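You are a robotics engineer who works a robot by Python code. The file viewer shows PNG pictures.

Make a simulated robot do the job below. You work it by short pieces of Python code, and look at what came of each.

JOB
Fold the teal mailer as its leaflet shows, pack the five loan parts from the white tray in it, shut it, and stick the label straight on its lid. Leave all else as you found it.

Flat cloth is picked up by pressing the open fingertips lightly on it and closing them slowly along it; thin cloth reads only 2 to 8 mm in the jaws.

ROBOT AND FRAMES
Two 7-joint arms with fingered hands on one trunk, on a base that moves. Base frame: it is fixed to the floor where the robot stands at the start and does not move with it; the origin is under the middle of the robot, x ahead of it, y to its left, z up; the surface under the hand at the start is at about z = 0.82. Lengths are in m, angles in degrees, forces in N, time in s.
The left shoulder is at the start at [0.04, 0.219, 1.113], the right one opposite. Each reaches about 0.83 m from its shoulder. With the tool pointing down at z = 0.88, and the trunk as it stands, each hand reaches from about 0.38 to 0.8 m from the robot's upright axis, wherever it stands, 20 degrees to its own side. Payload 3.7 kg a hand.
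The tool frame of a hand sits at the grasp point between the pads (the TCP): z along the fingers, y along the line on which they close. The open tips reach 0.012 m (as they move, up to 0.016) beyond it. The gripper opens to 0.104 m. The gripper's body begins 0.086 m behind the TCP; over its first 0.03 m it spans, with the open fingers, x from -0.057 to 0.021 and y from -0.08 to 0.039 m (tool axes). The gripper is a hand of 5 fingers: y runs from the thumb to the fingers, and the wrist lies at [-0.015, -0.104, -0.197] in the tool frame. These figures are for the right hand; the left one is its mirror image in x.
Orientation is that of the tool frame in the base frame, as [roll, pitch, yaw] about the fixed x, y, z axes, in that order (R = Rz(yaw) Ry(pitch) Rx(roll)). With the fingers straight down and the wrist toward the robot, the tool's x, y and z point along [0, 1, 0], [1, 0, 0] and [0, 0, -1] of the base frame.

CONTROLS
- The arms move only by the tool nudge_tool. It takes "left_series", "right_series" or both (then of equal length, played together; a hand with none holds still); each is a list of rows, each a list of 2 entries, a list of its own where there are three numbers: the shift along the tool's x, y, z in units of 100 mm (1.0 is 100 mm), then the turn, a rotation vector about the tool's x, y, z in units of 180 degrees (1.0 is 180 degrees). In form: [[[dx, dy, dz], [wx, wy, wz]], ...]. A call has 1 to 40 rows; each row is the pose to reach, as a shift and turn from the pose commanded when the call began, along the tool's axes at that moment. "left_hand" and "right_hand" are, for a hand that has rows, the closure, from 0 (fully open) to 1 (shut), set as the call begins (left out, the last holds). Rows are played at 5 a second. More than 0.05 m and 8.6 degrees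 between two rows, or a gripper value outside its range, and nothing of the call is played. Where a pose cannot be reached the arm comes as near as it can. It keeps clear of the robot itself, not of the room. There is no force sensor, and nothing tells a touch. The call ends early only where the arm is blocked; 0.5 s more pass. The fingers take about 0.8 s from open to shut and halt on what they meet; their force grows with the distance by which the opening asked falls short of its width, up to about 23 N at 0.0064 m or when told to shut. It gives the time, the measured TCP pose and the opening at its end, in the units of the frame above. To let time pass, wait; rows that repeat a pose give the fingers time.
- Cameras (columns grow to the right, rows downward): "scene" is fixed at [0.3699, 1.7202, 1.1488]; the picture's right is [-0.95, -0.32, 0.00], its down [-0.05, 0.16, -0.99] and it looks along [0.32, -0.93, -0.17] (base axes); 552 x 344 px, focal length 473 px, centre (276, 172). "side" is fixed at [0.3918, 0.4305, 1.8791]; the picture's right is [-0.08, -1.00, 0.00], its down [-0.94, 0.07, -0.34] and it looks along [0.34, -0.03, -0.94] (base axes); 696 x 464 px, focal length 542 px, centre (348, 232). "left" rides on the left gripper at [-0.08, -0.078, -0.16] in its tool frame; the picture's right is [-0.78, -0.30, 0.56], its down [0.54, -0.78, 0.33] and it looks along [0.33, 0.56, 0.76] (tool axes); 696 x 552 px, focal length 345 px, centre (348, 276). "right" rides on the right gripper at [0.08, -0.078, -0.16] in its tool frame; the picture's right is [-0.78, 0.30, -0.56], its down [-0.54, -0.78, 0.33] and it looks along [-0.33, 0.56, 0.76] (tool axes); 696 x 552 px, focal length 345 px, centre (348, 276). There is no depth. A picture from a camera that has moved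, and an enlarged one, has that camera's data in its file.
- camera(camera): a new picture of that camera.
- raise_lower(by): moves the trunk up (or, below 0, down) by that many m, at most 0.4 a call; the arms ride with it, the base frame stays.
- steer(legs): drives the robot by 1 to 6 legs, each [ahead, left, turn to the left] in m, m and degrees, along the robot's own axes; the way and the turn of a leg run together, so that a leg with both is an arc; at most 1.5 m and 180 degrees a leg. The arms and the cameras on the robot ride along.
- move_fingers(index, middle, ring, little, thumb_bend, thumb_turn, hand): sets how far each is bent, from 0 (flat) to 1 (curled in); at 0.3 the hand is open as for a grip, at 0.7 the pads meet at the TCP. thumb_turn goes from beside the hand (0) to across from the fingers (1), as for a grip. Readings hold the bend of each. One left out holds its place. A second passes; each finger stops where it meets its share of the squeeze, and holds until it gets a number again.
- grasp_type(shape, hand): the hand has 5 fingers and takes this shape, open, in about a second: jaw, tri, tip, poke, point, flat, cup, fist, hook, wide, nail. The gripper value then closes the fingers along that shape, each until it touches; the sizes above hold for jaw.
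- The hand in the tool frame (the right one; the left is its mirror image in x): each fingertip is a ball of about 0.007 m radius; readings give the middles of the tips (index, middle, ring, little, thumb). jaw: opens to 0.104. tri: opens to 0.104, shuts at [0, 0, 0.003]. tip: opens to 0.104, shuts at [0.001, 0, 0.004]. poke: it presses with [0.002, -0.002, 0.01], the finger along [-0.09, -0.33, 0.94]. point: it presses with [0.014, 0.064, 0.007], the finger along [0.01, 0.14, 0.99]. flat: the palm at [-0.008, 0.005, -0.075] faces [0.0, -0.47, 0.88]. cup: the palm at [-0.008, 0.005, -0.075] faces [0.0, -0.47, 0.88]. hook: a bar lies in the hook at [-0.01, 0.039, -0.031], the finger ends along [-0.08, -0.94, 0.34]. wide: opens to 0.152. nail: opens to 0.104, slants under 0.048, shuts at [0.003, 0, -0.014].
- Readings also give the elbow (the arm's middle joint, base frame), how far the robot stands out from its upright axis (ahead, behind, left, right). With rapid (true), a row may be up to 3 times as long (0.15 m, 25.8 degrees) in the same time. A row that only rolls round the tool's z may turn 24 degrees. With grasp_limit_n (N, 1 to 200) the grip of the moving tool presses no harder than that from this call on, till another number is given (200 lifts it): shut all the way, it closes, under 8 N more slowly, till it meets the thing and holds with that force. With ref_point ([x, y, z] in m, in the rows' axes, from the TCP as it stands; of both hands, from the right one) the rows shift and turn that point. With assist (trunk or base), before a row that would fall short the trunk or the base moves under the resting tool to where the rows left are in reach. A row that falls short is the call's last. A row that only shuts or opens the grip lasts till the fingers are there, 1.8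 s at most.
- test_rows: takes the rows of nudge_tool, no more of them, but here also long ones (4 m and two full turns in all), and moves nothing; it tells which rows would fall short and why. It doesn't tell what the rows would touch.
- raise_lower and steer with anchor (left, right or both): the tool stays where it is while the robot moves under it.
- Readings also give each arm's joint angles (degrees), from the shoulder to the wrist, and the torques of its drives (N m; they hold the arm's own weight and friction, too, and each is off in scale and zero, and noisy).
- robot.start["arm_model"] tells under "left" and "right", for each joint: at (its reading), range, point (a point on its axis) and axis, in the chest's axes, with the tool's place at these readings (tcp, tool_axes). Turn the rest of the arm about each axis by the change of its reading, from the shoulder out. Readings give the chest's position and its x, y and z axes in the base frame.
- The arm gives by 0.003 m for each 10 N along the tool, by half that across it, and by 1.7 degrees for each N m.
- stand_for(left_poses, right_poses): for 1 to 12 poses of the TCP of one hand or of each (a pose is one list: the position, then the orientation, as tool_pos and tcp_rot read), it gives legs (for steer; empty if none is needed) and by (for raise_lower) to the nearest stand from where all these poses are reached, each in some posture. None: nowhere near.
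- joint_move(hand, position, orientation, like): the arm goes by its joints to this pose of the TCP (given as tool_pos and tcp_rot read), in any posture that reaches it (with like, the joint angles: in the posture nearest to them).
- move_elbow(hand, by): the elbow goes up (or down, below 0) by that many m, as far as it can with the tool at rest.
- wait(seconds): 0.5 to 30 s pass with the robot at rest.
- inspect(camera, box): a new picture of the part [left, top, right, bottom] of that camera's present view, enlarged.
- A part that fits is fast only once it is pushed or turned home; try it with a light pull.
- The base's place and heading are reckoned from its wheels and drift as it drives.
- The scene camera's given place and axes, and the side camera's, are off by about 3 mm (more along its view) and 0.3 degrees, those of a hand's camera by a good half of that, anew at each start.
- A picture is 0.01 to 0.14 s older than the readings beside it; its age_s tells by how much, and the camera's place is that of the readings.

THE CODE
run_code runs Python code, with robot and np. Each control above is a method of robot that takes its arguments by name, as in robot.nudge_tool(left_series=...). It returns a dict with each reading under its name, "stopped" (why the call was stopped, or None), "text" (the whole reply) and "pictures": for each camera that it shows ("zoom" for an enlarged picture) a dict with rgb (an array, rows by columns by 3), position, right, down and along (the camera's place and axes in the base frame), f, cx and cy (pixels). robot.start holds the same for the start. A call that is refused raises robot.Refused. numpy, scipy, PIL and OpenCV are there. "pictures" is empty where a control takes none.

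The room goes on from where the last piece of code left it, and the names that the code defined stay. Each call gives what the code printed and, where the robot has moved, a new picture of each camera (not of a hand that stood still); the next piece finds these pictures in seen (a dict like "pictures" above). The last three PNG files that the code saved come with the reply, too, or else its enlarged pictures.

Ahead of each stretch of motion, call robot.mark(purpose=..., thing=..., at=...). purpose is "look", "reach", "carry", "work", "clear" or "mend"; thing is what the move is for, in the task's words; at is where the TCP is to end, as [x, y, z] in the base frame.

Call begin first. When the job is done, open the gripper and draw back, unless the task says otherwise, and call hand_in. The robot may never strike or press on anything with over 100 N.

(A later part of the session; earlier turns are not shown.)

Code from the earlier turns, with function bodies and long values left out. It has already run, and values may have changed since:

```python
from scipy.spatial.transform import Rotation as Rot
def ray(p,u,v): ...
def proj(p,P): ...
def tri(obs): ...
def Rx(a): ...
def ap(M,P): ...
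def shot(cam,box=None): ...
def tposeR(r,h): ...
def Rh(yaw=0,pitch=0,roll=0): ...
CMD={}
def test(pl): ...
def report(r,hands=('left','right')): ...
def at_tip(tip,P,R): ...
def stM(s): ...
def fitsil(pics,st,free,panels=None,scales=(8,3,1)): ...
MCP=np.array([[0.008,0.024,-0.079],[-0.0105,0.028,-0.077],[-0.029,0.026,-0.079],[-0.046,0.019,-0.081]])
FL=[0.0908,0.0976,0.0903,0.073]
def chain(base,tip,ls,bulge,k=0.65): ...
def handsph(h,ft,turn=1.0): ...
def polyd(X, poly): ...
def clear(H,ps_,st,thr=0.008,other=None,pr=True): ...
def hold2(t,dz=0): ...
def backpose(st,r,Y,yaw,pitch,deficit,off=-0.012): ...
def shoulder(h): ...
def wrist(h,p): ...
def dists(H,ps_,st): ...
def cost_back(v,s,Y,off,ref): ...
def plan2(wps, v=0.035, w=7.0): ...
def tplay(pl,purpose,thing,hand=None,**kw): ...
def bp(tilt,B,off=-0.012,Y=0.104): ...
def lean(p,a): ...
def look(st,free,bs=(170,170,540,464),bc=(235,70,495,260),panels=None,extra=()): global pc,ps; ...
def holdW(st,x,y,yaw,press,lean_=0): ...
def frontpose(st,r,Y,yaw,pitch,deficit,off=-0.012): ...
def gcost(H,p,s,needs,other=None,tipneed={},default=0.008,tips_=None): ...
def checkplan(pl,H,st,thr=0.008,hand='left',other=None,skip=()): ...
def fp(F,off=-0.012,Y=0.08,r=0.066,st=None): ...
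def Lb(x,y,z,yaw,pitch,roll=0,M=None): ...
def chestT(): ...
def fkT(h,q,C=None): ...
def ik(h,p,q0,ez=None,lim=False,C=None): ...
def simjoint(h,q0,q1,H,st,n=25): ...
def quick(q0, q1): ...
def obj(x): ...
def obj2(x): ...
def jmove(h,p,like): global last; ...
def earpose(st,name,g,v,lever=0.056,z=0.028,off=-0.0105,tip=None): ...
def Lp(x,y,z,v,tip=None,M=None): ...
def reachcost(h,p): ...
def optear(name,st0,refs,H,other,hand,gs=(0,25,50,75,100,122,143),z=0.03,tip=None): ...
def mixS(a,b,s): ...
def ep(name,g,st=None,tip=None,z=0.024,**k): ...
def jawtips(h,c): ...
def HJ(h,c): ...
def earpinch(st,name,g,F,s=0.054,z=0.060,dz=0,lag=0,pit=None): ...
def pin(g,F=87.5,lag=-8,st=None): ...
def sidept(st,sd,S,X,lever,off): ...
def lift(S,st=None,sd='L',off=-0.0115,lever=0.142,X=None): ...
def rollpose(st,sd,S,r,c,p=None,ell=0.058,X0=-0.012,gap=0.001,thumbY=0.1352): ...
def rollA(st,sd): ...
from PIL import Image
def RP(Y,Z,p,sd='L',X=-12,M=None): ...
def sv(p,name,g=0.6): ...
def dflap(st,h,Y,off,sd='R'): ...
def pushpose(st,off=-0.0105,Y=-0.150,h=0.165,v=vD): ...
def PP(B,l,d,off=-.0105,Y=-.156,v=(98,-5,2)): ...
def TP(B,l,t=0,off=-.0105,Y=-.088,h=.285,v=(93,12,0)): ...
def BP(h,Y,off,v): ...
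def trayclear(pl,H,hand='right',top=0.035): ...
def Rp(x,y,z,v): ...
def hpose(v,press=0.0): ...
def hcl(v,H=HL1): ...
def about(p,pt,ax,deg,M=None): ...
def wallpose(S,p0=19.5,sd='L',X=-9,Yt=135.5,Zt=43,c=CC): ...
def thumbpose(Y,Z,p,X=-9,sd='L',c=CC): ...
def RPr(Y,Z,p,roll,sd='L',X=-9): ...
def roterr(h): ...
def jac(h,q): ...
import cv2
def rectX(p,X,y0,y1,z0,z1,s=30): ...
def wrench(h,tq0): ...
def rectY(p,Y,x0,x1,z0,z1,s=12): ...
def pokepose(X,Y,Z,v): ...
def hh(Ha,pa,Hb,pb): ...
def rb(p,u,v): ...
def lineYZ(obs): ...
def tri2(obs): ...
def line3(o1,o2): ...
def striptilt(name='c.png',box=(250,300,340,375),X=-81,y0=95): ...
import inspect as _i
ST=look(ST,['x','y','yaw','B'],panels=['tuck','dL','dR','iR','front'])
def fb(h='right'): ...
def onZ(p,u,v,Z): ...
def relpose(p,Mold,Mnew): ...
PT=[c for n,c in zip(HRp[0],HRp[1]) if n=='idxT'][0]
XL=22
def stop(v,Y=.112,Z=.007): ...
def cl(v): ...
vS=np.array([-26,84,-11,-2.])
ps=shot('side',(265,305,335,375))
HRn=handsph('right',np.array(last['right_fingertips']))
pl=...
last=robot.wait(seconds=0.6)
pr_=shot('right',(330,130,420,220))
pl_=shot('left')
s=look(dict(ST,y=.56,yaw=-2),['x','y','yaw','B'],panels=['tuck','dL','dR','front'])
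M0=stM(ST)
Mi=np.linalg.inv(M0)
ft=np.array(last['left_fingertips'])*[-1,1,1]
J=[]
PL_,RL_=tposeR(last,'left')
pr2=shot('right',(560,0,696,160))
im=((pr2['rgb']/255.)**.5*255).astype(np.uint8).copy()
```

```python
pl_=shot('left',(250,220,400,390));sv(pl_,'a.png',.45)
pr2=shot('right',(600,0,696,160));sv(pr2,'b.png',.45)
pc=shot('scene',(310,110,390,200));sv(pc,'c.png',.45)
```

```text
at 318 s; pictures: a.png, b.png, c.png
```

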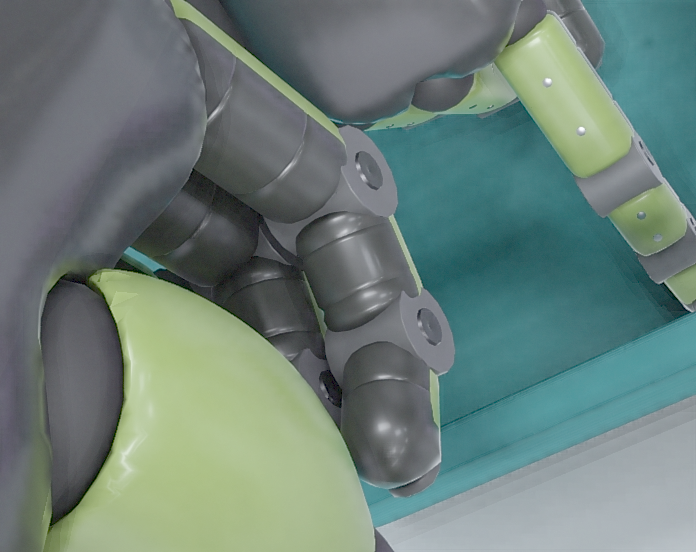

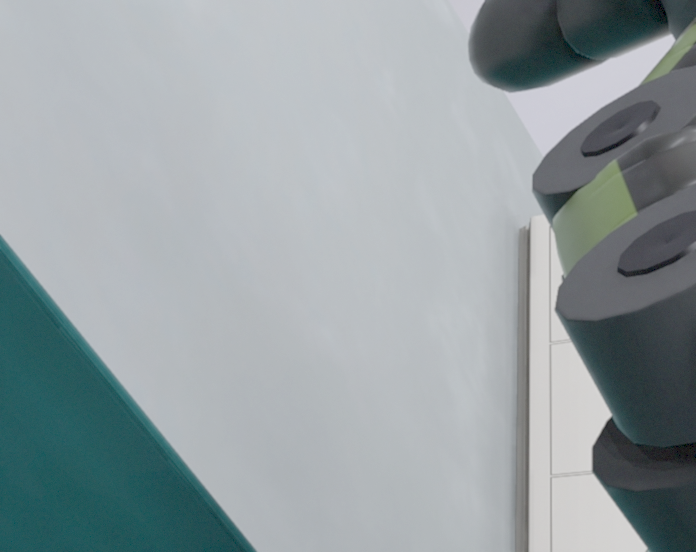

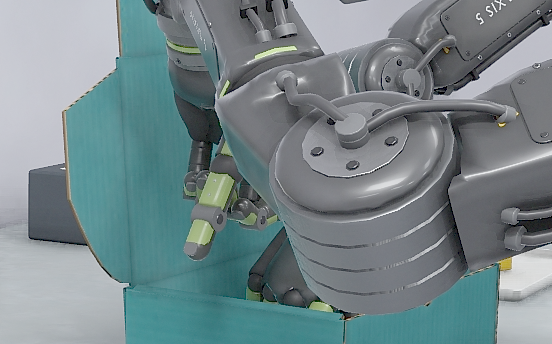

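```python
for nm,a_,b_ in (('PIP',(369,170),(668,240)),('DIP',(429,325),(620,128))):
    X_,e=tri([(pl_,*a_),(pr2,*b_)]);print(nm,((X_-PL_)@RL_*1e3).round(1),e)
    o,d=ray(pl_,*a_);o=(o-PL_)@RL_;d=d@RL_
    for x in(-.013,-.016): print('  x',x,((o+d*(x-o[0])/d[0])*1e3).round(1))
X_,e=tri([(pl_,392,438),(pr2,515,45)]);print('tip',((X_-PL_)@RL_*1e3).round(1),e)
```

```text
PIP [-18.4  19.2 -38. ] [0.0003, 0.0003]
  x -0.013 [-13.   28.  -26.5]
  x -0.016 [-16.   23.3 -32.5]
DIP [-14.8  -3.6 -28.5] [0.0001, 0.0001]
  x -0.013 [-13.   -1.5 -24.6]
  x -0.016 [-16.   -5.  -30.7]
tip [-10.7 -18.  -22.6] [0.0097, 0.0097]
at 318 s; pictures: none, as the robot has not moved
```

```python
KN=np.array([0.0,0.014,-0.036])   # PIP axis of the curled fingers, tool frame
def kn(Y,Z,p,X=0): return at_tip(KN,ap(M0,np.array([X,Y,Z])/1e3),M0[:3,:3]@Rh(-90,p))
print(ap(Mi,CMD['left'][0]+CMD['left'][1]@KN)*1e3)
cR=CMD['right'];eY=M0[:3,1];up=np.array([0,0,1.])
pl=plan2([dict(left=kn(146,105,-12)),dict(left=kn(144,72,-10),v=.02)])
r=tplay(pl,'mend','left inner wall of the mailer','left');fb('left');print(last['left_fingertips'])
pl=plan2([dict(right=(cR[0]+eY*.006+up*.004,cR[1]),n=1),dict(right=(cR[0]+eY*.018+up*.004,cR[1]),n=3)])
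r=tplay(pl,'mend','left inner wall of the mailer','right');fb('left');fb();report(last,['left'])
pr_=shot('right',(330,130,420,220));sv(pr_,'a.png',.4)
pr2=shot('right',(480,0,696,220));sv(pr2,'b.png',.45)
pl_=shot('left',(250,220,560,450));sv(pl_,'c.png',.45)
```

```text
[  3.5545  89.9704 141.5437]
left TCP [118.1 725.2  42.1] err [-0.   1.6  0.1] rot err 0.2 gap 0.0553 q [56.5, 34.0, -43.0, 84.9, 81.5, -96.2, -54.3] elbow [-106.  932.  162.]
[0.95, 1.0, 1.0, 0.98, 0.33, 1.0] [[-4.8, 168.5, 90.3], [10.5, 162.4, 97.2], [23.8, 164.3, 101.1], [35.3, 167.1, 104.3], [5.6, 223.6, 48.2]] [15.04, 2.16, 5.29, 4.08, 0.78, 0.58, -0.23]
[[-0.0048, -0.0118, -0.0499], [0.0104, -0.007, -0.0578], [0.0237, -0.0095, -0.0614], [0.0352, -0.0128, -0.0641], [0.0058, -0.0586, 0.0012]]
right TCP [ 97.  574.7   3.4] err [ 2.2 -1.3  2.2] rot err 0.4 gap 0.0483 q [101.7, 11.2, -123.0, 83.2, -59.6, 37.3, 148.3] elbow [-35. 282. 353.]
[1.0, 1.0, 1.0, 1.0, 0.33, 1.0] [[-5.2, 162.2, 97.5], [9.7, 163.6, 97.6], [24.7, 165.0, 102.8], [36.4, 165.7, 106.7], [6.1, 225.3, 48.2]] [13.85, 0.69, 5.04, 5.13, 1.5, 0.95, -0.2]
[0.0, 0.85, 0.85, 0.84, 1.0, 0.94] [[-22.1, 112.0, 4.4], [-2.7, 6.4, 30.7], [11.5, 4.2, 35.4], [23.1, 9.0, 39.7], [-22.2, 50.6, 19.9]] [14.68, -1.07, 7.32, -2.91, 0.58, -1.4, -0.07]
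left TCP [118.8 726.9  42.3] err [0.7 3.2 0.3] rot err 0.3 gap 0.065 q [56.5, 34.1, -42.8, 84.6, 81.6, -96.2, -54.5] elbow [-104.  934.  161.]
at 322 s; pictures: scene, right, left, side, a.png, b.png, c.png
```

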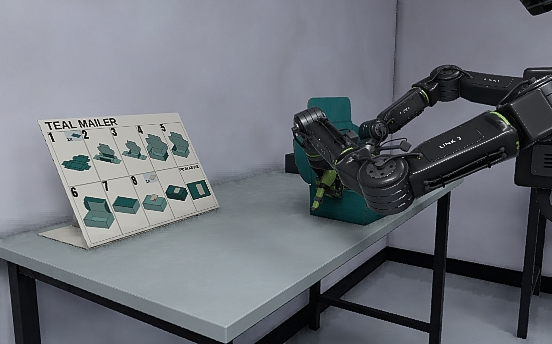

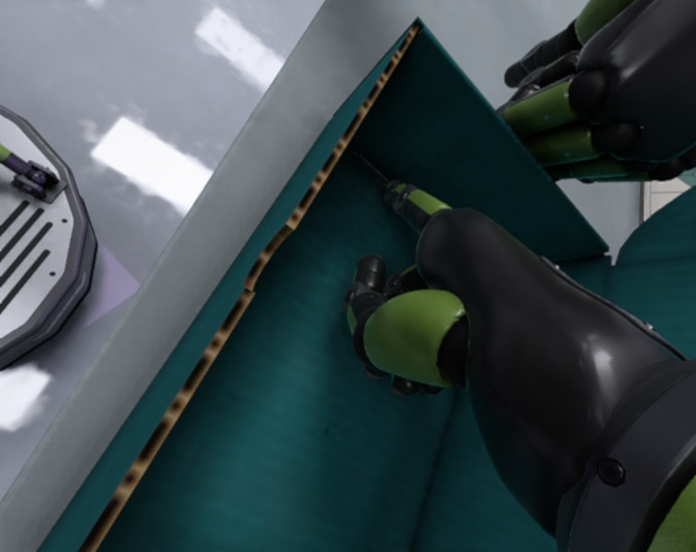

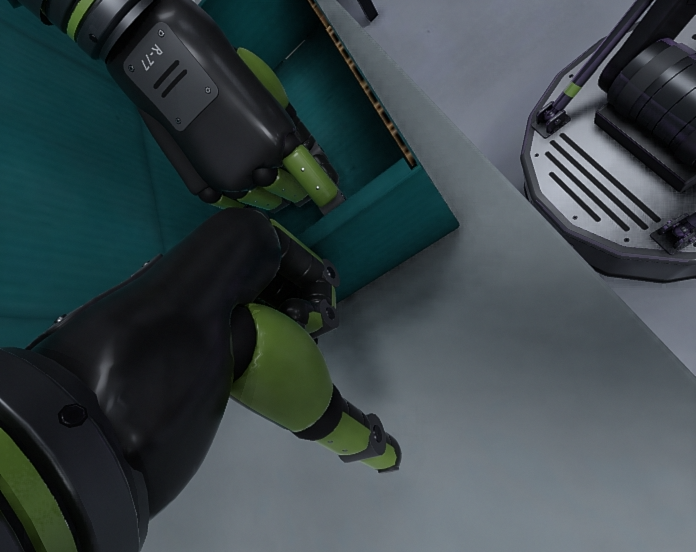

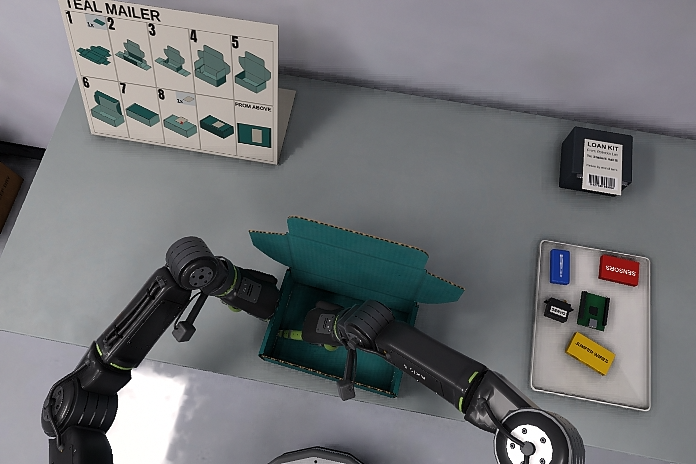

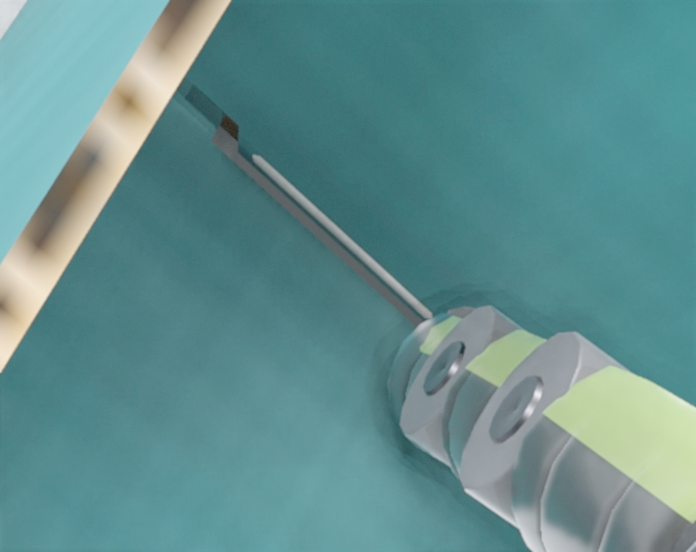

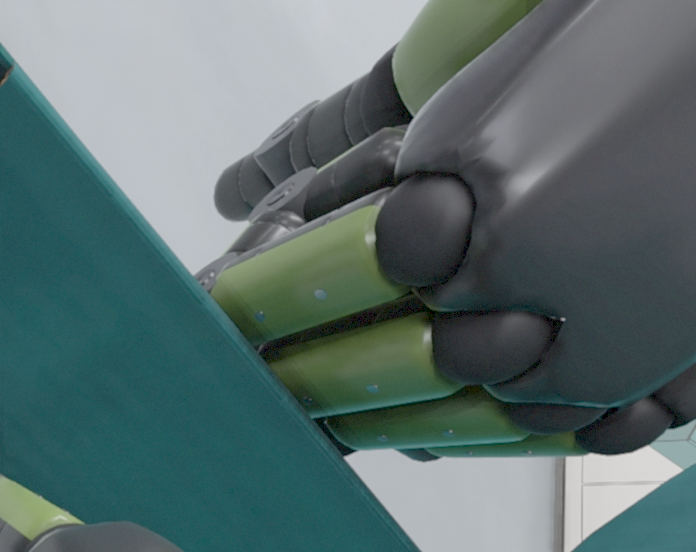

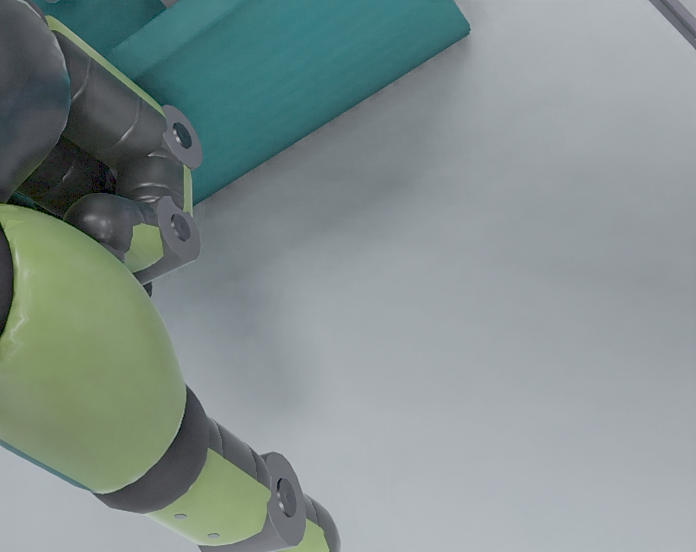

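```python
PL_,RL_=tposeR(last,'left')
for nm,a_,x in (('PIP',(181,135),-.0178),('DIP',(179,228),-.0148)):
    o,d=ray(pl_,*a_);o=(o-PL_)@RL_;d=d@RL_;print(nm,((o+d*(x-o[0])/d[0])*1e3).round(1))
cR=CMD['right'];tipc=cR[0]+cR[1]@PT
def rotabout(p,c,ax,deg):
    R=Rot.from_rotvec(np.radians(deg)*np.array(ax,float)).as_matrix();return (c+R@(p[0]-c),R@p[1])
p=rotabout(cR,tipc,M0[:3,0],12.5);print((ap(Mi,p[0])*1e3).round(1),(ap(Mi,wrist('right',p))*1e3).round(1))
tq0R=np.array(last['right_joint torques'])
pl=plan2([dict(right=p,n=3)])
r=tplay(pl,'mend','left inner wall of the mailer','right');fb()
pr_=shot('right',(330,130,420,220));sv(pr_,'a.png',.4)
s=look(ST,['x','y','yaw','B'],panels=['tuck','dL','dR','front']);sv(pr_,'c.png',.4)
```

```text
PIP [-17.8  19.3 -37.6]
DIP [-14.8  -5.3 -45.4]
[-13.3  18.7 -23.1] [ -5.9 -91.  171.7]
right TCP [ 98.5 579.9 -12.8] err [3.5 0.3 7.3] rot err 0.7 gap 0.0456 q [94.3, 18.8, -118.4, 86.0, -59.2, 28.4, 139.9] elbow [-37. 243. 311.]
[0.04, 0.86, 0.85, 0.84, 1.0, 0.94] [[-22.2, 111.3, 6.6], [-1.7, 3.4, 15.4], [12.1, 2.3, 16.7], [23.6, 6.0, 22.2], [-21.4, 51.0, 10.8]] [10.56, -0.29, 2.39, -2.2, -0.18, -0.48, -0.22]
{'x': 0.1105, 'y': 0.5629, 'yaw': -5.7, 'B': 85.8} inliers 114
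at 323 s; pictures: scene, right, side, a.png, b.png, c.png
```

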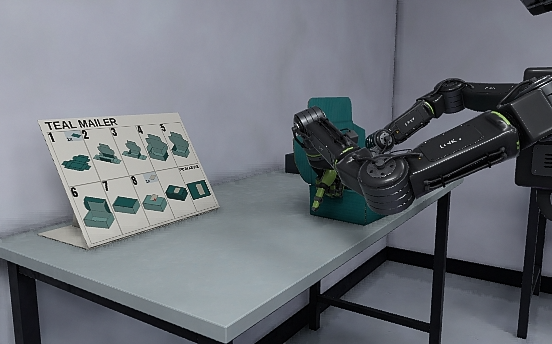

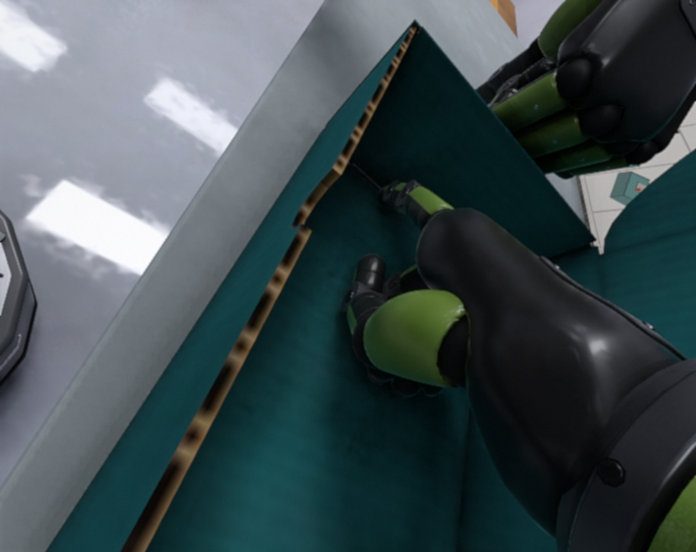

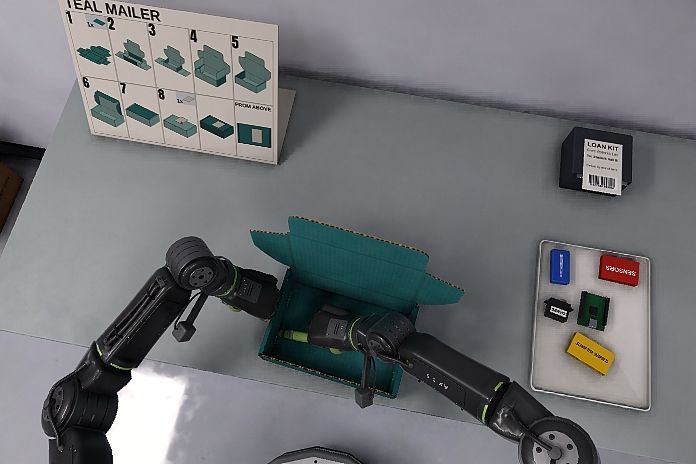

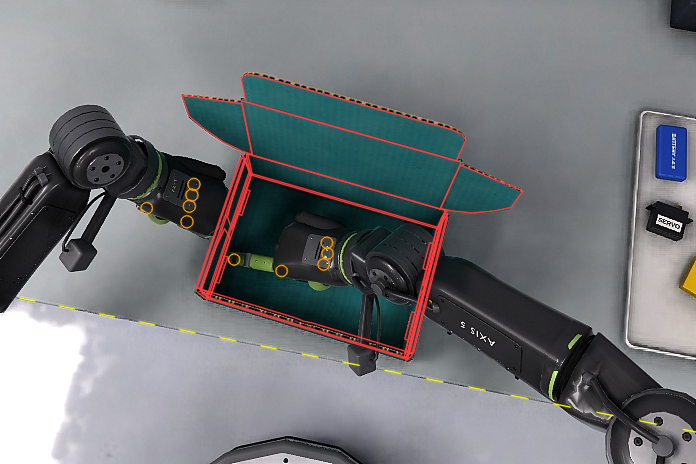

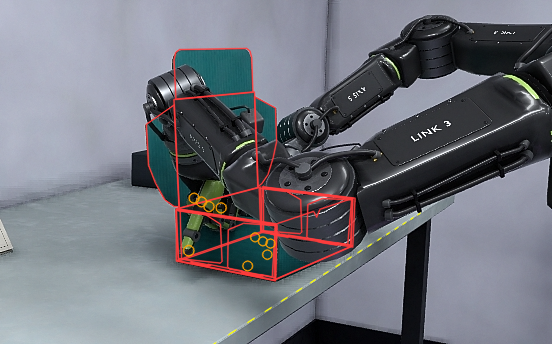

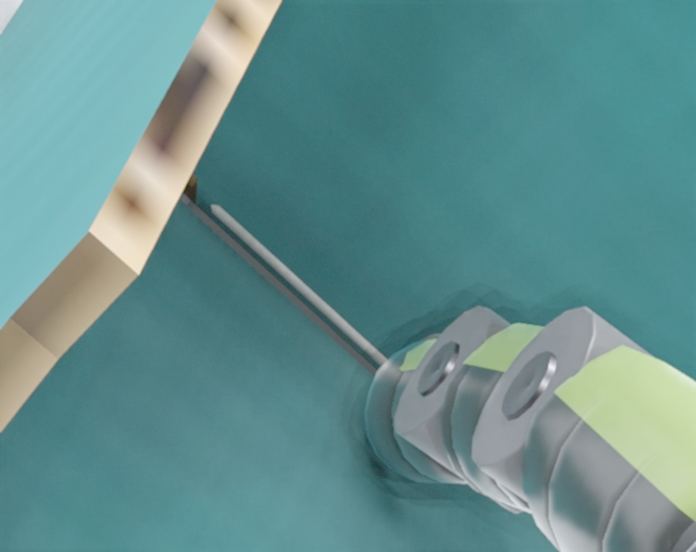

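```python
ST.update({k:s[k] for k in('x','y','yaw','B')});M0=stM(ST);Mi=np.linalg.inv(M0)
KN=np.array([0.010,0.0225,-0.0325])
print(ap(Mi,CMD['left'][0]+CMD['left'][1]@KN)*1e3)
XK=14
pl=plan2([dict(left=kn(143,90,-14,XK),v=.02),dict(left=kn(130,101,-20,XK),v=.02),dict(left=kn(118.5,98,-23,XK),v=.012)])
t=test(plan2([dict(left=kn(118.5,98,-23,XK)),dict(left=kn(118.5,55,-23,XK))]))
HLn=handsph('left',np.array(last['left_fingertips']));HRn=handsph('right',np.array(last['right_fingertips']))
print(hh(HLn,kn(118.5,88,-23,XK),HRn,tposeR(last,'right')),clear(HLn,kn(118.5,88,-23,XK),ST,0.02))
r=tplay(pl,'mend','top strip of the left wall','left');fb('left');fb()
pr_=shot('right',(330,130,420,220));sv(pr_,'a.png',.4)
pr2=shot('right',(480,0,696,220));sv(pr2,'b.png',.45)
pl_=shot('left',(250,200,480,380));sv(pl_,'c.png',.45)
```

```text
[  2.6142 133.1995  67.0772]
every row is in reach
left fingertips at the last pose, as now bent (base frame): [[0.606, 0.559, 0.912], [0.623, 0.554, 0.913], [0.634, 0.55, 0.918], [0.645, 0.545, 0.922], [0.642, 0.622, 0.878]]
(np.float64(51.6), 'idx1', 'idx1') [('eBL', 'mid1', 7.6), ('eFL', 'idx1', 18.6), ('SL', 'mid1', -1.0), ('stL', 'mid1', -3.0), ('iL', 'mid1', -1.4)]
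left TCP [128.6 715.8  79.3] err [-0.9  2.1 -0.6] rot err 0.1 gap 0.0651 q [68.7, 29.7, -54.2, 82.4, 78.4, -101.7, -49.3] elbow [-68. 909. 209.]
[1.0, 1.0, 1.0, 1.0, 0.33, 1.0] [[-3.0, 135.9, 131.9], [12.6, 138.7, 131.2], [26.9, 137.4, 137.7], [38.6, 137.1, 141.7], [8.8, 208.4, 98.0]] [16.35, 1.38, 5.75, 3.46, 0.49, 0.36, -0.21]
[0.0, 0.86, 0.85, 0.84, 1.0, 0.94] [[-28.9, 110.9, 13.1], [-5.8, 1.1, 14.0], [8.4, -1.5, 17.4], [19.8, 2.5, 22.8], [-26.5, 46.2, 11.8]] [9.79, -1.07, 1.82, -1.57, -0.04, -0.17, -0.14]
at 325 s; pictures: scene, right, left, side, a.png, b.png, c.png
```

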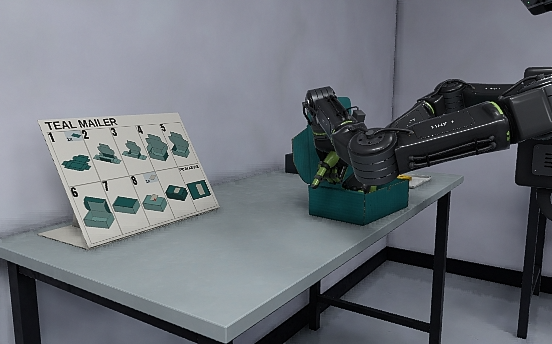

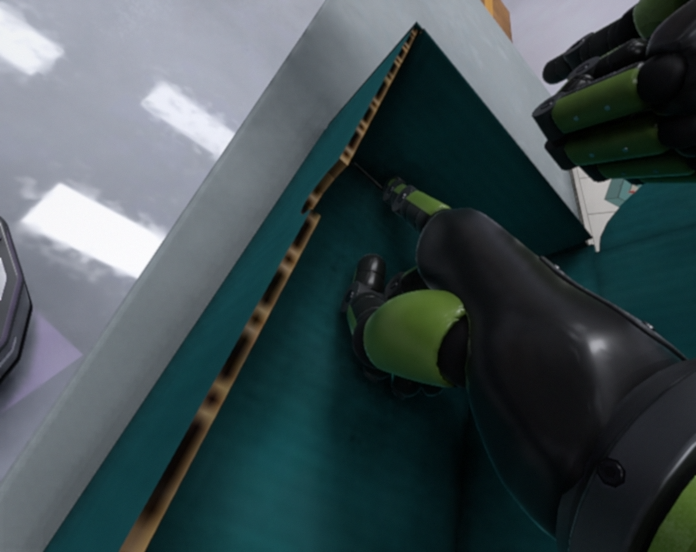

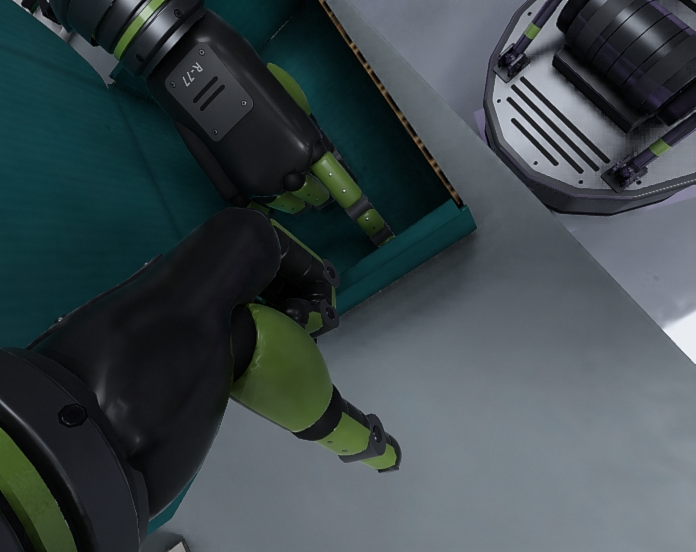

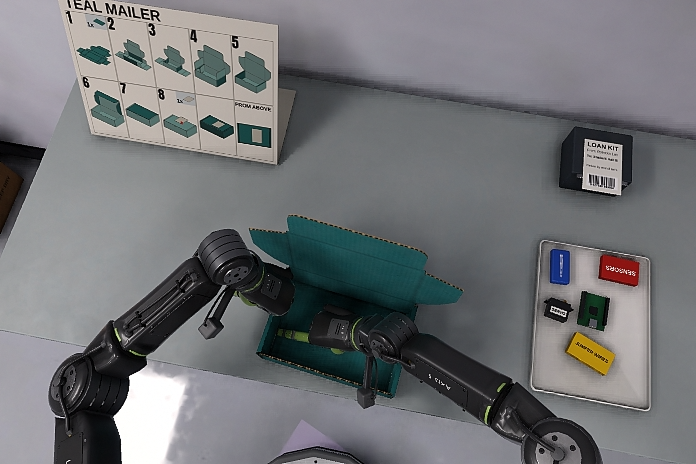

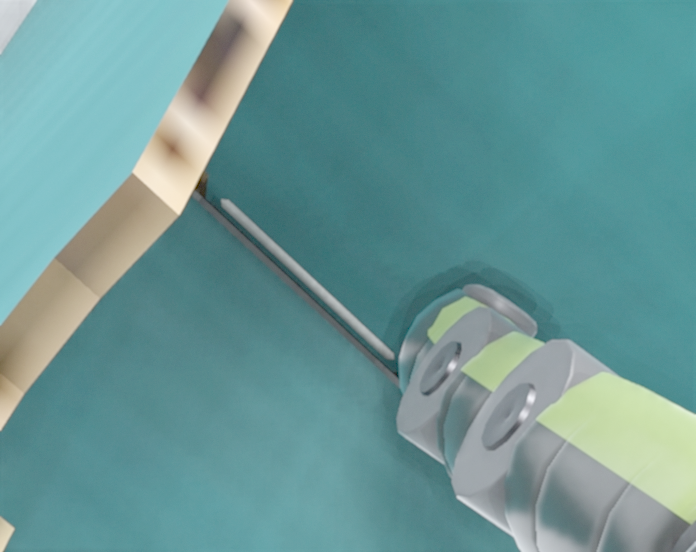

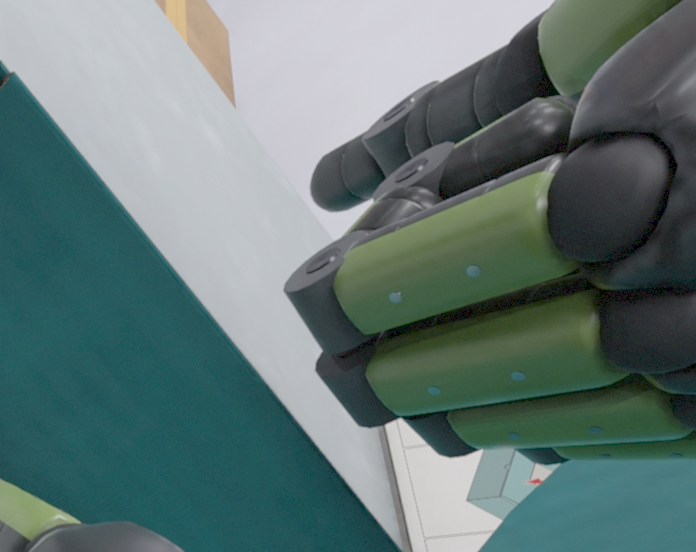

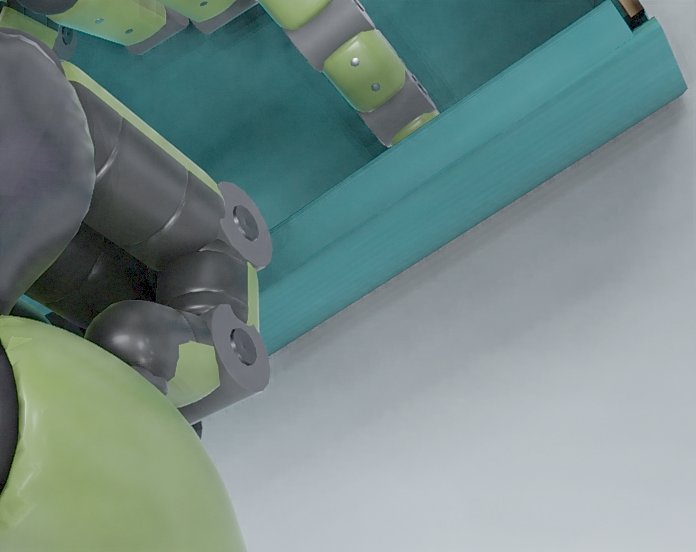

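```python
for u in((272,231),(440,115),(612,0)): print('ridge',onZ(pl_,*u,80))
for u in((268,290),(655,18)): print('outer',onZ(pl_,*u,77))
for u in((275,352),(686,92)): print('foot',onZ(pl_,*u,-2))
def onY(p,u,v,Y):
    o,d=rb(p,u,v);return (o+d*(Y-o[1])/d[1]).round(1)
for u in((14,72),(200,303),(398,548)): print('ridge R',onY(pr2,*u,120))
PL_,RL_=tposeR(last,'left')
print('KN',ap(Mi,PL_+RL_@KN)*1e3,'idx PIP',ap(Mi,PL_+RL_@np.array([-.009,.0193,-.0376]))*1e3)
X_,e=tri([(pl_,245,221),(pr2,322,263)]);print('hub',ap(Mi,X_)*1e3,((X_-PL_)@RL_*1e3).round(1),e)
for nm,u,X in(('idx a',(285,288),-13),('idx b',(322,352),3),('mid a',(316,366),6),('mid b',(358,424),22),('ring',(440,455),38)):
    o,d=rb(pr2,*u);print(nm,(o+d*(X-o[0])/d[0]).round(1))
print(ap(Mi,pl_['position'])*1e3)
```

```text
ridge [ -8.2 118.4  80. ]
ridge [-45.8 118.6  80. ]
ridge [-79.2 119.3  80. ]
outer [ -0.4 126.6  77. ]
outer [-83.1 125.1  77. ]
foot [ 40.1 125.8  -2. ]
foot [-82.6 127.   -2. ]
ridge R [-81.5 120.   82. ]
ridge R [-23.1 120.   81.8]
ridge R [ 58.5 120.   81.5]
KN [ 12.9313 120.5817  97.4832] idx PIP [ -6.0685 121.5492 103.4265]
hub [-14.2697 120.4048 102.5072] [-17.2  20.7 -37.2] [0.0006, 0.0006]
idx a [-13.  124.6  94.1]
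idx b [  3.  122.4  92.9]
mid a [  6.  124.   90.1]
mid b [ 22.  120.6  90.5]
ring [ 38.  118.9  99.4]
[-75.6043 162.6724 254.9   ]
at 325 s; pictures: none, as the robot has not moved
```

```python
tq0L=np.array(last['left_joint torques'])
pl=plan2([dict(left=kn(116.8,90,-23,XK),n=2),dict(left=kn(116.8,78,-23,XK),n=3)])
r=tplay(pl,'work','top strip of the left wall','left');fb('left');fb();print(wrench('left',tq0L))
def knv():
    global pr_,pr2,pl_
    P,R=tposeR(last,'left');print('KN',(ap(Mi,P+R@KN)*1e3).round(1))
    pr_=shot('right',(330,130,420,220));sv(pr_,'a.png',.4)
    pr2=shot('right',(480,40,640,220));sv(pr2,'b.png',.45)
    pl_=shot('left',(280,180,510,360));sv(pl_,'c.png',.45)
knv()
```

```text
left TCP [128.  708.8  64.8] err [-1.3 -3.2  4.9] rot err 0.9 gap 0.0651 q [67.0, 29.4, -54.6, 82.5, 77.3, -99.5, -49.9] elbow [-70. 907. 198.]
[1.0, 0.99, 1.0, 1.0, 0.33, 1.0] [[-3.5, 129.5, 117.5], [12.1, 132.2, 116.9], [26.3, 130.9, 123.6], [38.0, 130.6, 127.7], [8.8, 201.6, 83.0]] [10.4, 3.94, 2.43, 1.28, -0.41, -0.3, -0.25]
[0.02, 0.85, 0.85, 0.84, 1.0, 0.94] [[-30.0, 109.1, 8.4], [-4.4, 3.3, 13.6], [9.1, -1.1, 17.2], [20.4, 3.0, 22.6], [-25.9, 46.6, 11.6]] [9.79, -0.1, 1.72, -0.84, 0.22, 0.63, -0.05]
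(array([ -1. ,   4.5, -12.6]), array([-0.2 , -0.16,  0.08]))
KN [ 12.7 113.7  83.4]
at 327 s; pictures: scene, left, side, a.png, b.png, c.png
```

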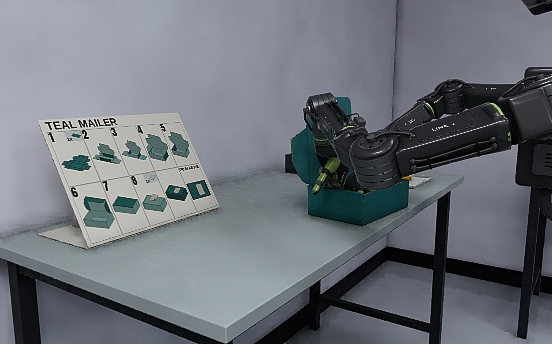

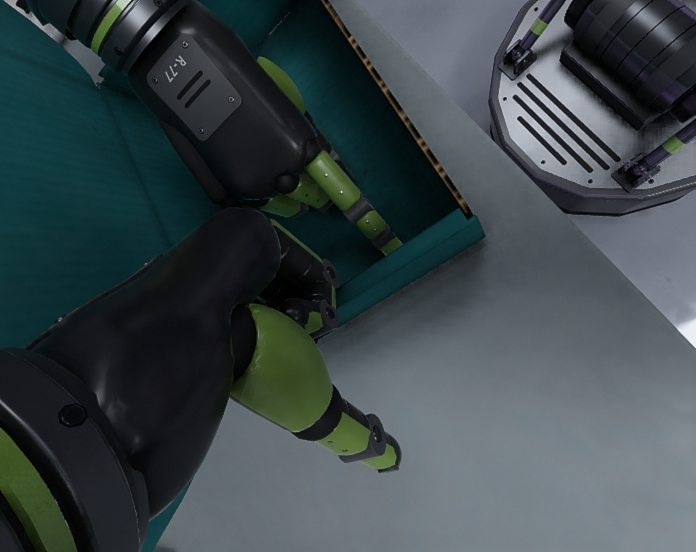

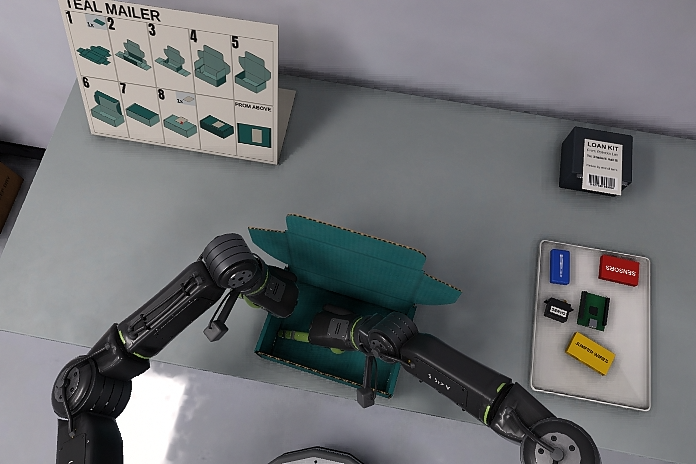

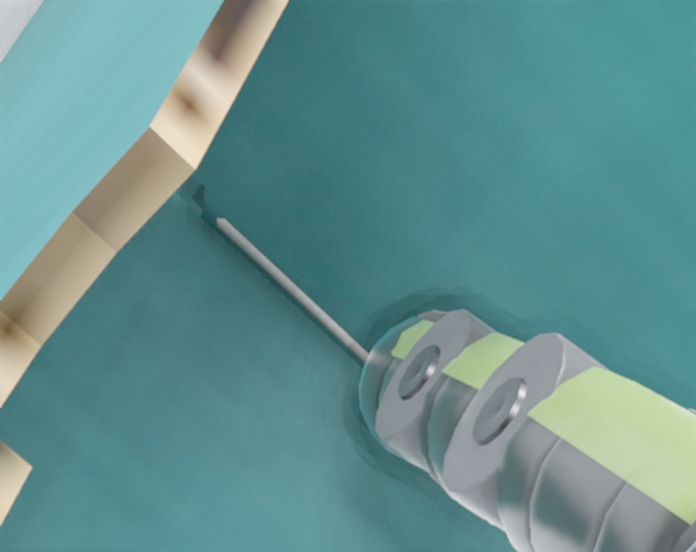

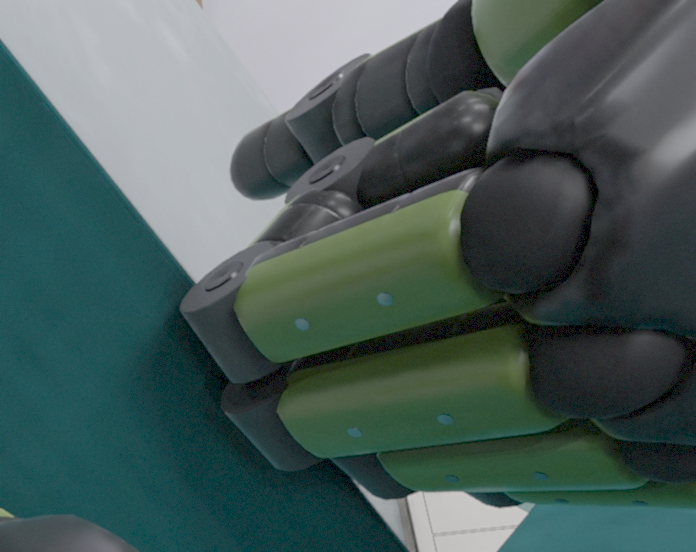

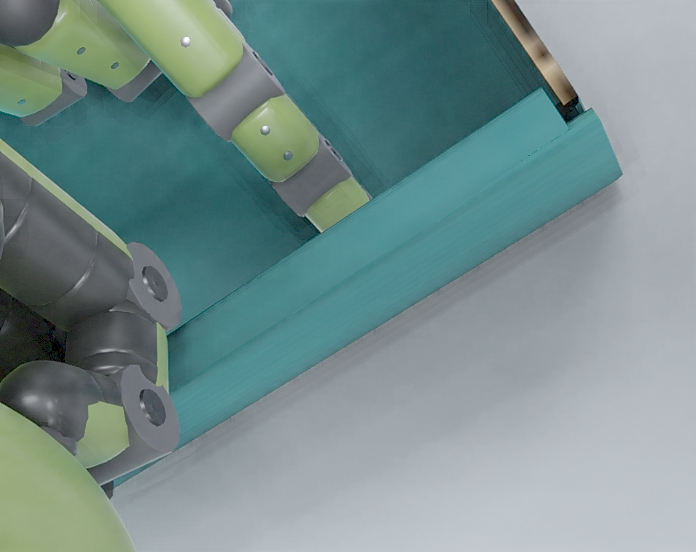

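```python
cR=CMD['right'];eY=M0[:3,1]
pl=plan2([dict(left=kn(119,92,-23,XK),n=2),dict(left=kn(122,92,-23,XK),right=(cR[0]+eY*.002,cR[1]),n=2)])
r=tplay(pl,'mend','top strip of the left wall','left');fb();knv()
for u in((170,333),(540,90)): pass
s=look(ST,['x','y','yaw','B'],panels=['tuck','dL','dR','front']);knv()
```

```text
left TCP [129.3 717.2  73.5] err [-0.5  0.1 -0.4] rot err 0.1 gap 0.0651 q [67.9, 30.0, -54.2, 82.3, 77.9, -101.1, -50.0] elbow [-71. 911. 204.]
right TCP [ 97.9 580.7 -12.7] err [ 2.7 -0.8  7.4] rot err 0.8 gap 0.0473 q [94.0, 18.8, -118.2, 85.8, -59.1, 28.2, 139.6] elbow [-41. 245. 312.]
[0.02, 0.86, 0.85, 0.84, 1.0, 0.94] [[-29.8, 109.1, 10.0], [-7.0, 1.7, 15.5], [8.2, -0.1, 16.7], [19.5, 3.9, 22.1], [-26.8, 47.6, 11.1]] [9.84, -0.91, 3.09, -1.88, 0.1, -0.07, -0.19]
KN [ 13.5 122.1  91.7]
{'x': 0.1119, 'y': 0.5685, 'yaw': -6.4, 'B': 85.8} inliers 107
KN [ 13.5 122.1  91.7]
at 329 s; pictures: scene, right, left, side, a.png, b.png, c.png
```

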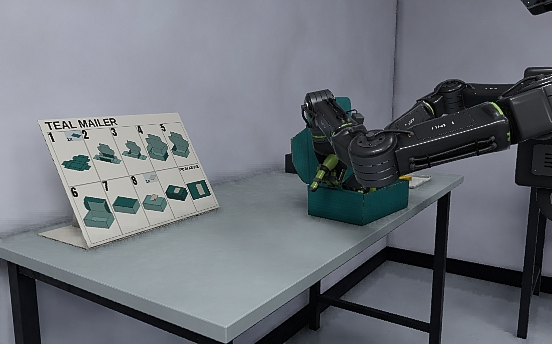

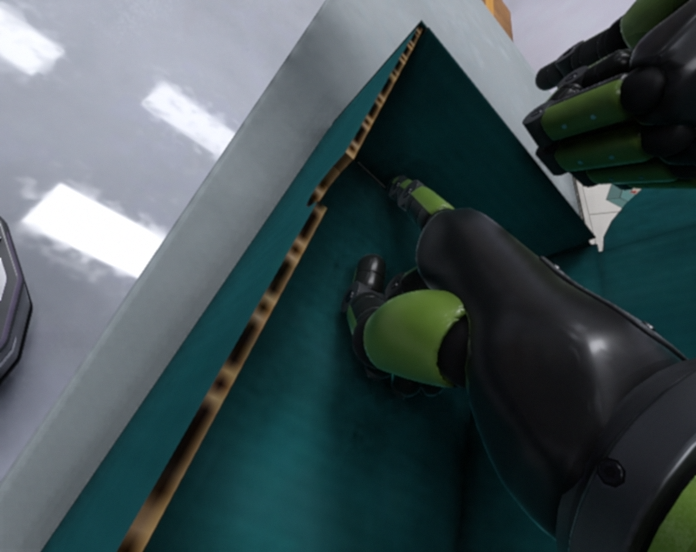

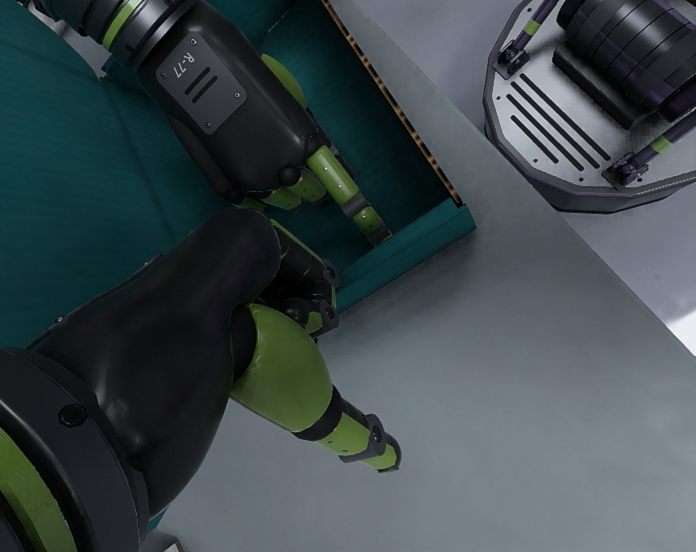

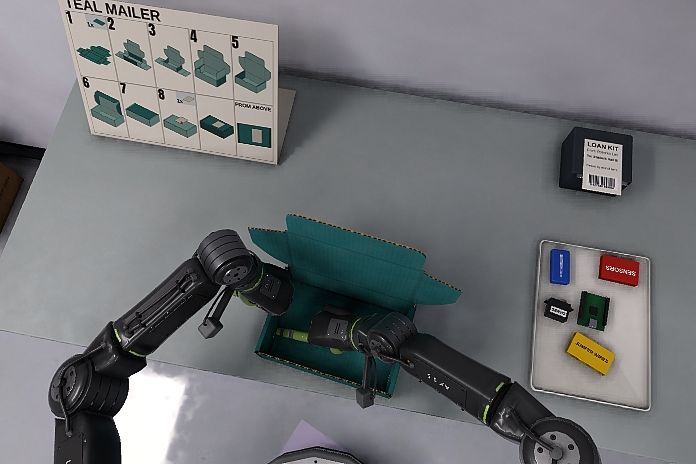

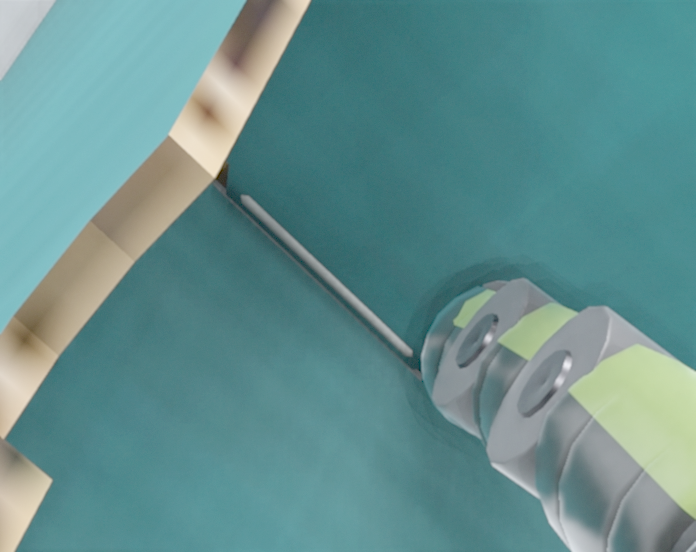

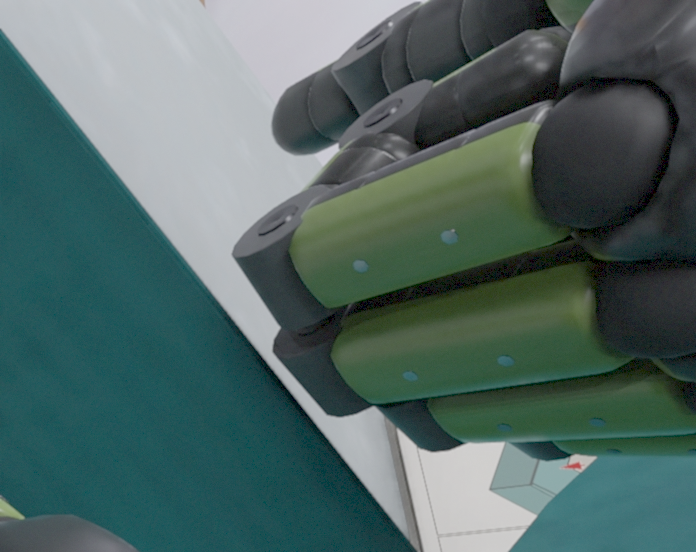

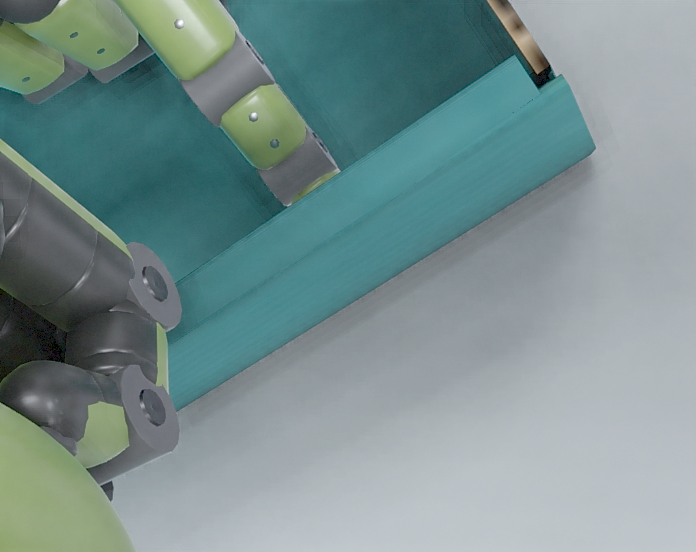

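```python
for u in((181,285),(340,171),(516,56)): print('ridge',onZ(pl_,*u,80.5))
for u in((172,340),(560,75)): print('outer',onZ(pl_,*u,77.5))
for u in((180,408),(595,149)): print('foot',onZ(pl_,*u,-2))
for u in((5,36),(200,282),(412,548)): print('ridge R',onY(pr2,*u,122))
PL_,RL_=tposeR(last,'left')
X_,e=tri([(pl_,153,283),(pr2,278,221)]);print('hub',ap(Mi,X_)*1e3,((X_-PL_)@RL_*1e3).round(1),e)
# middle finger from its two screws, against the forefinger's
for nm,u,x in(('idx s1',(360,266),-.009),('idx s2',(449,237),-.009),('mid s1',(410,376),.0100),('mid s2',(505,361),.0102),('ring s1',(504,427),.027),('ring s2',(597,422),.028)):
    o,d=ray(pr2,*u);o=(o-PL_)@RL_;d=d@RL_;print(nm,((o+d*(x-o[0])/d[0])*1e3).round(1))
```

```text
ridge [-11.2 123.6  80.5]
ridge [-45.5 123.2  80.5]
ridge [-78.  124.3  80.5]
outer [ -3.3 130.2  77.5]
outer [-81.7 130.   77.5]
foot [ 38.  129.3  -2. ]
foot [-81.8 131.2  -2. ]
ridge R [-67.3 122.   81.8]
ridge R [-14.4 122.   81.4]
ridge R [ 58.9 122.   81. ]
hub [-13.6367 124.7797  95.2413] [-17.1  18.6 -34.7] [0.0008, 0.0008]
idx s1 [ -9.   26.6 -46. ]
idx s2 [ -9.   28.3 -59.3]
mid s1 [ 10.   32.3 -46. ]
mid s2 [ 10.2  35.1 -60.3]
ring s1 [ 27.   30.3 -51.8]
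ring s2 [ 28.   32.9 -64.6]
at 329 s; pictures: none, as the robot has not moved
```

```python
ST['x']+=M0[0,1]*.0047;ST['y']+=M0[1,1]*.0047;ST['yaw']=-5.9;M0=stM(ST);Mi=np.linalg.inv(M0)
KN=np.array([0.010,0.0243,-0.0318])
print(ap(Mi,CMD['left'][0]+CMD['left'][1]@KN)*1e3)
pl=plan2([dict(left=kn(122,90,-23,XK),n=1.5),dict(left=kn(122.5,77,-23,XK),n=3)])
r=tplay(pl,'work','top strip of the left wall','left');fb('left');fb();print(wrench('left',tq0L));knv()
for u in((181,285),): pass
```

```text
[ 13.502  115.9757  90.6523]
left TCP [132.8 722.9  67.7] err [ 1.7 -0.8  7.5] rot err 1.3 gap 0.0651 q [67.0, 30.9, -53.6, 82.0, 77.8, -99.8, -51.5] elbow [-75. 915. 203.]
[1.0, 1.0, 1.0, 1.0, 0.33, 1.0] [[-0.7, 139.5, 120.5], [15.3, 140.7, 121.9], [29.1, 141.2, 126.6], [40.8, 141.1, 130.8], [10.9, 211.5, 85.6]] [7.74, 1.63, 1.1, 2.34, 0.39, 0.06, -0.23]
[0.0, 0.86, 0.85, 0.84, 1.0, 0.94] [[-34.8, 108.3, 15.6], [-5.4, -4.3, 15.1], [8.4, -6.0, 17.0], [19.8, -2.0, 22.4], [-26.6, 41.7, 11.5]] [10.48, -2.98, 3.21, -0.99, 0.22, -0.46, -0.18]
(array([ -5.7,   0. , -17.2]), array([-0.23, -0.9 ,  0.08]))
KN [ 15.8 122.3  85.2]
at 331 s; pictures: scene, left, side, a.png, b.png, c.png
```

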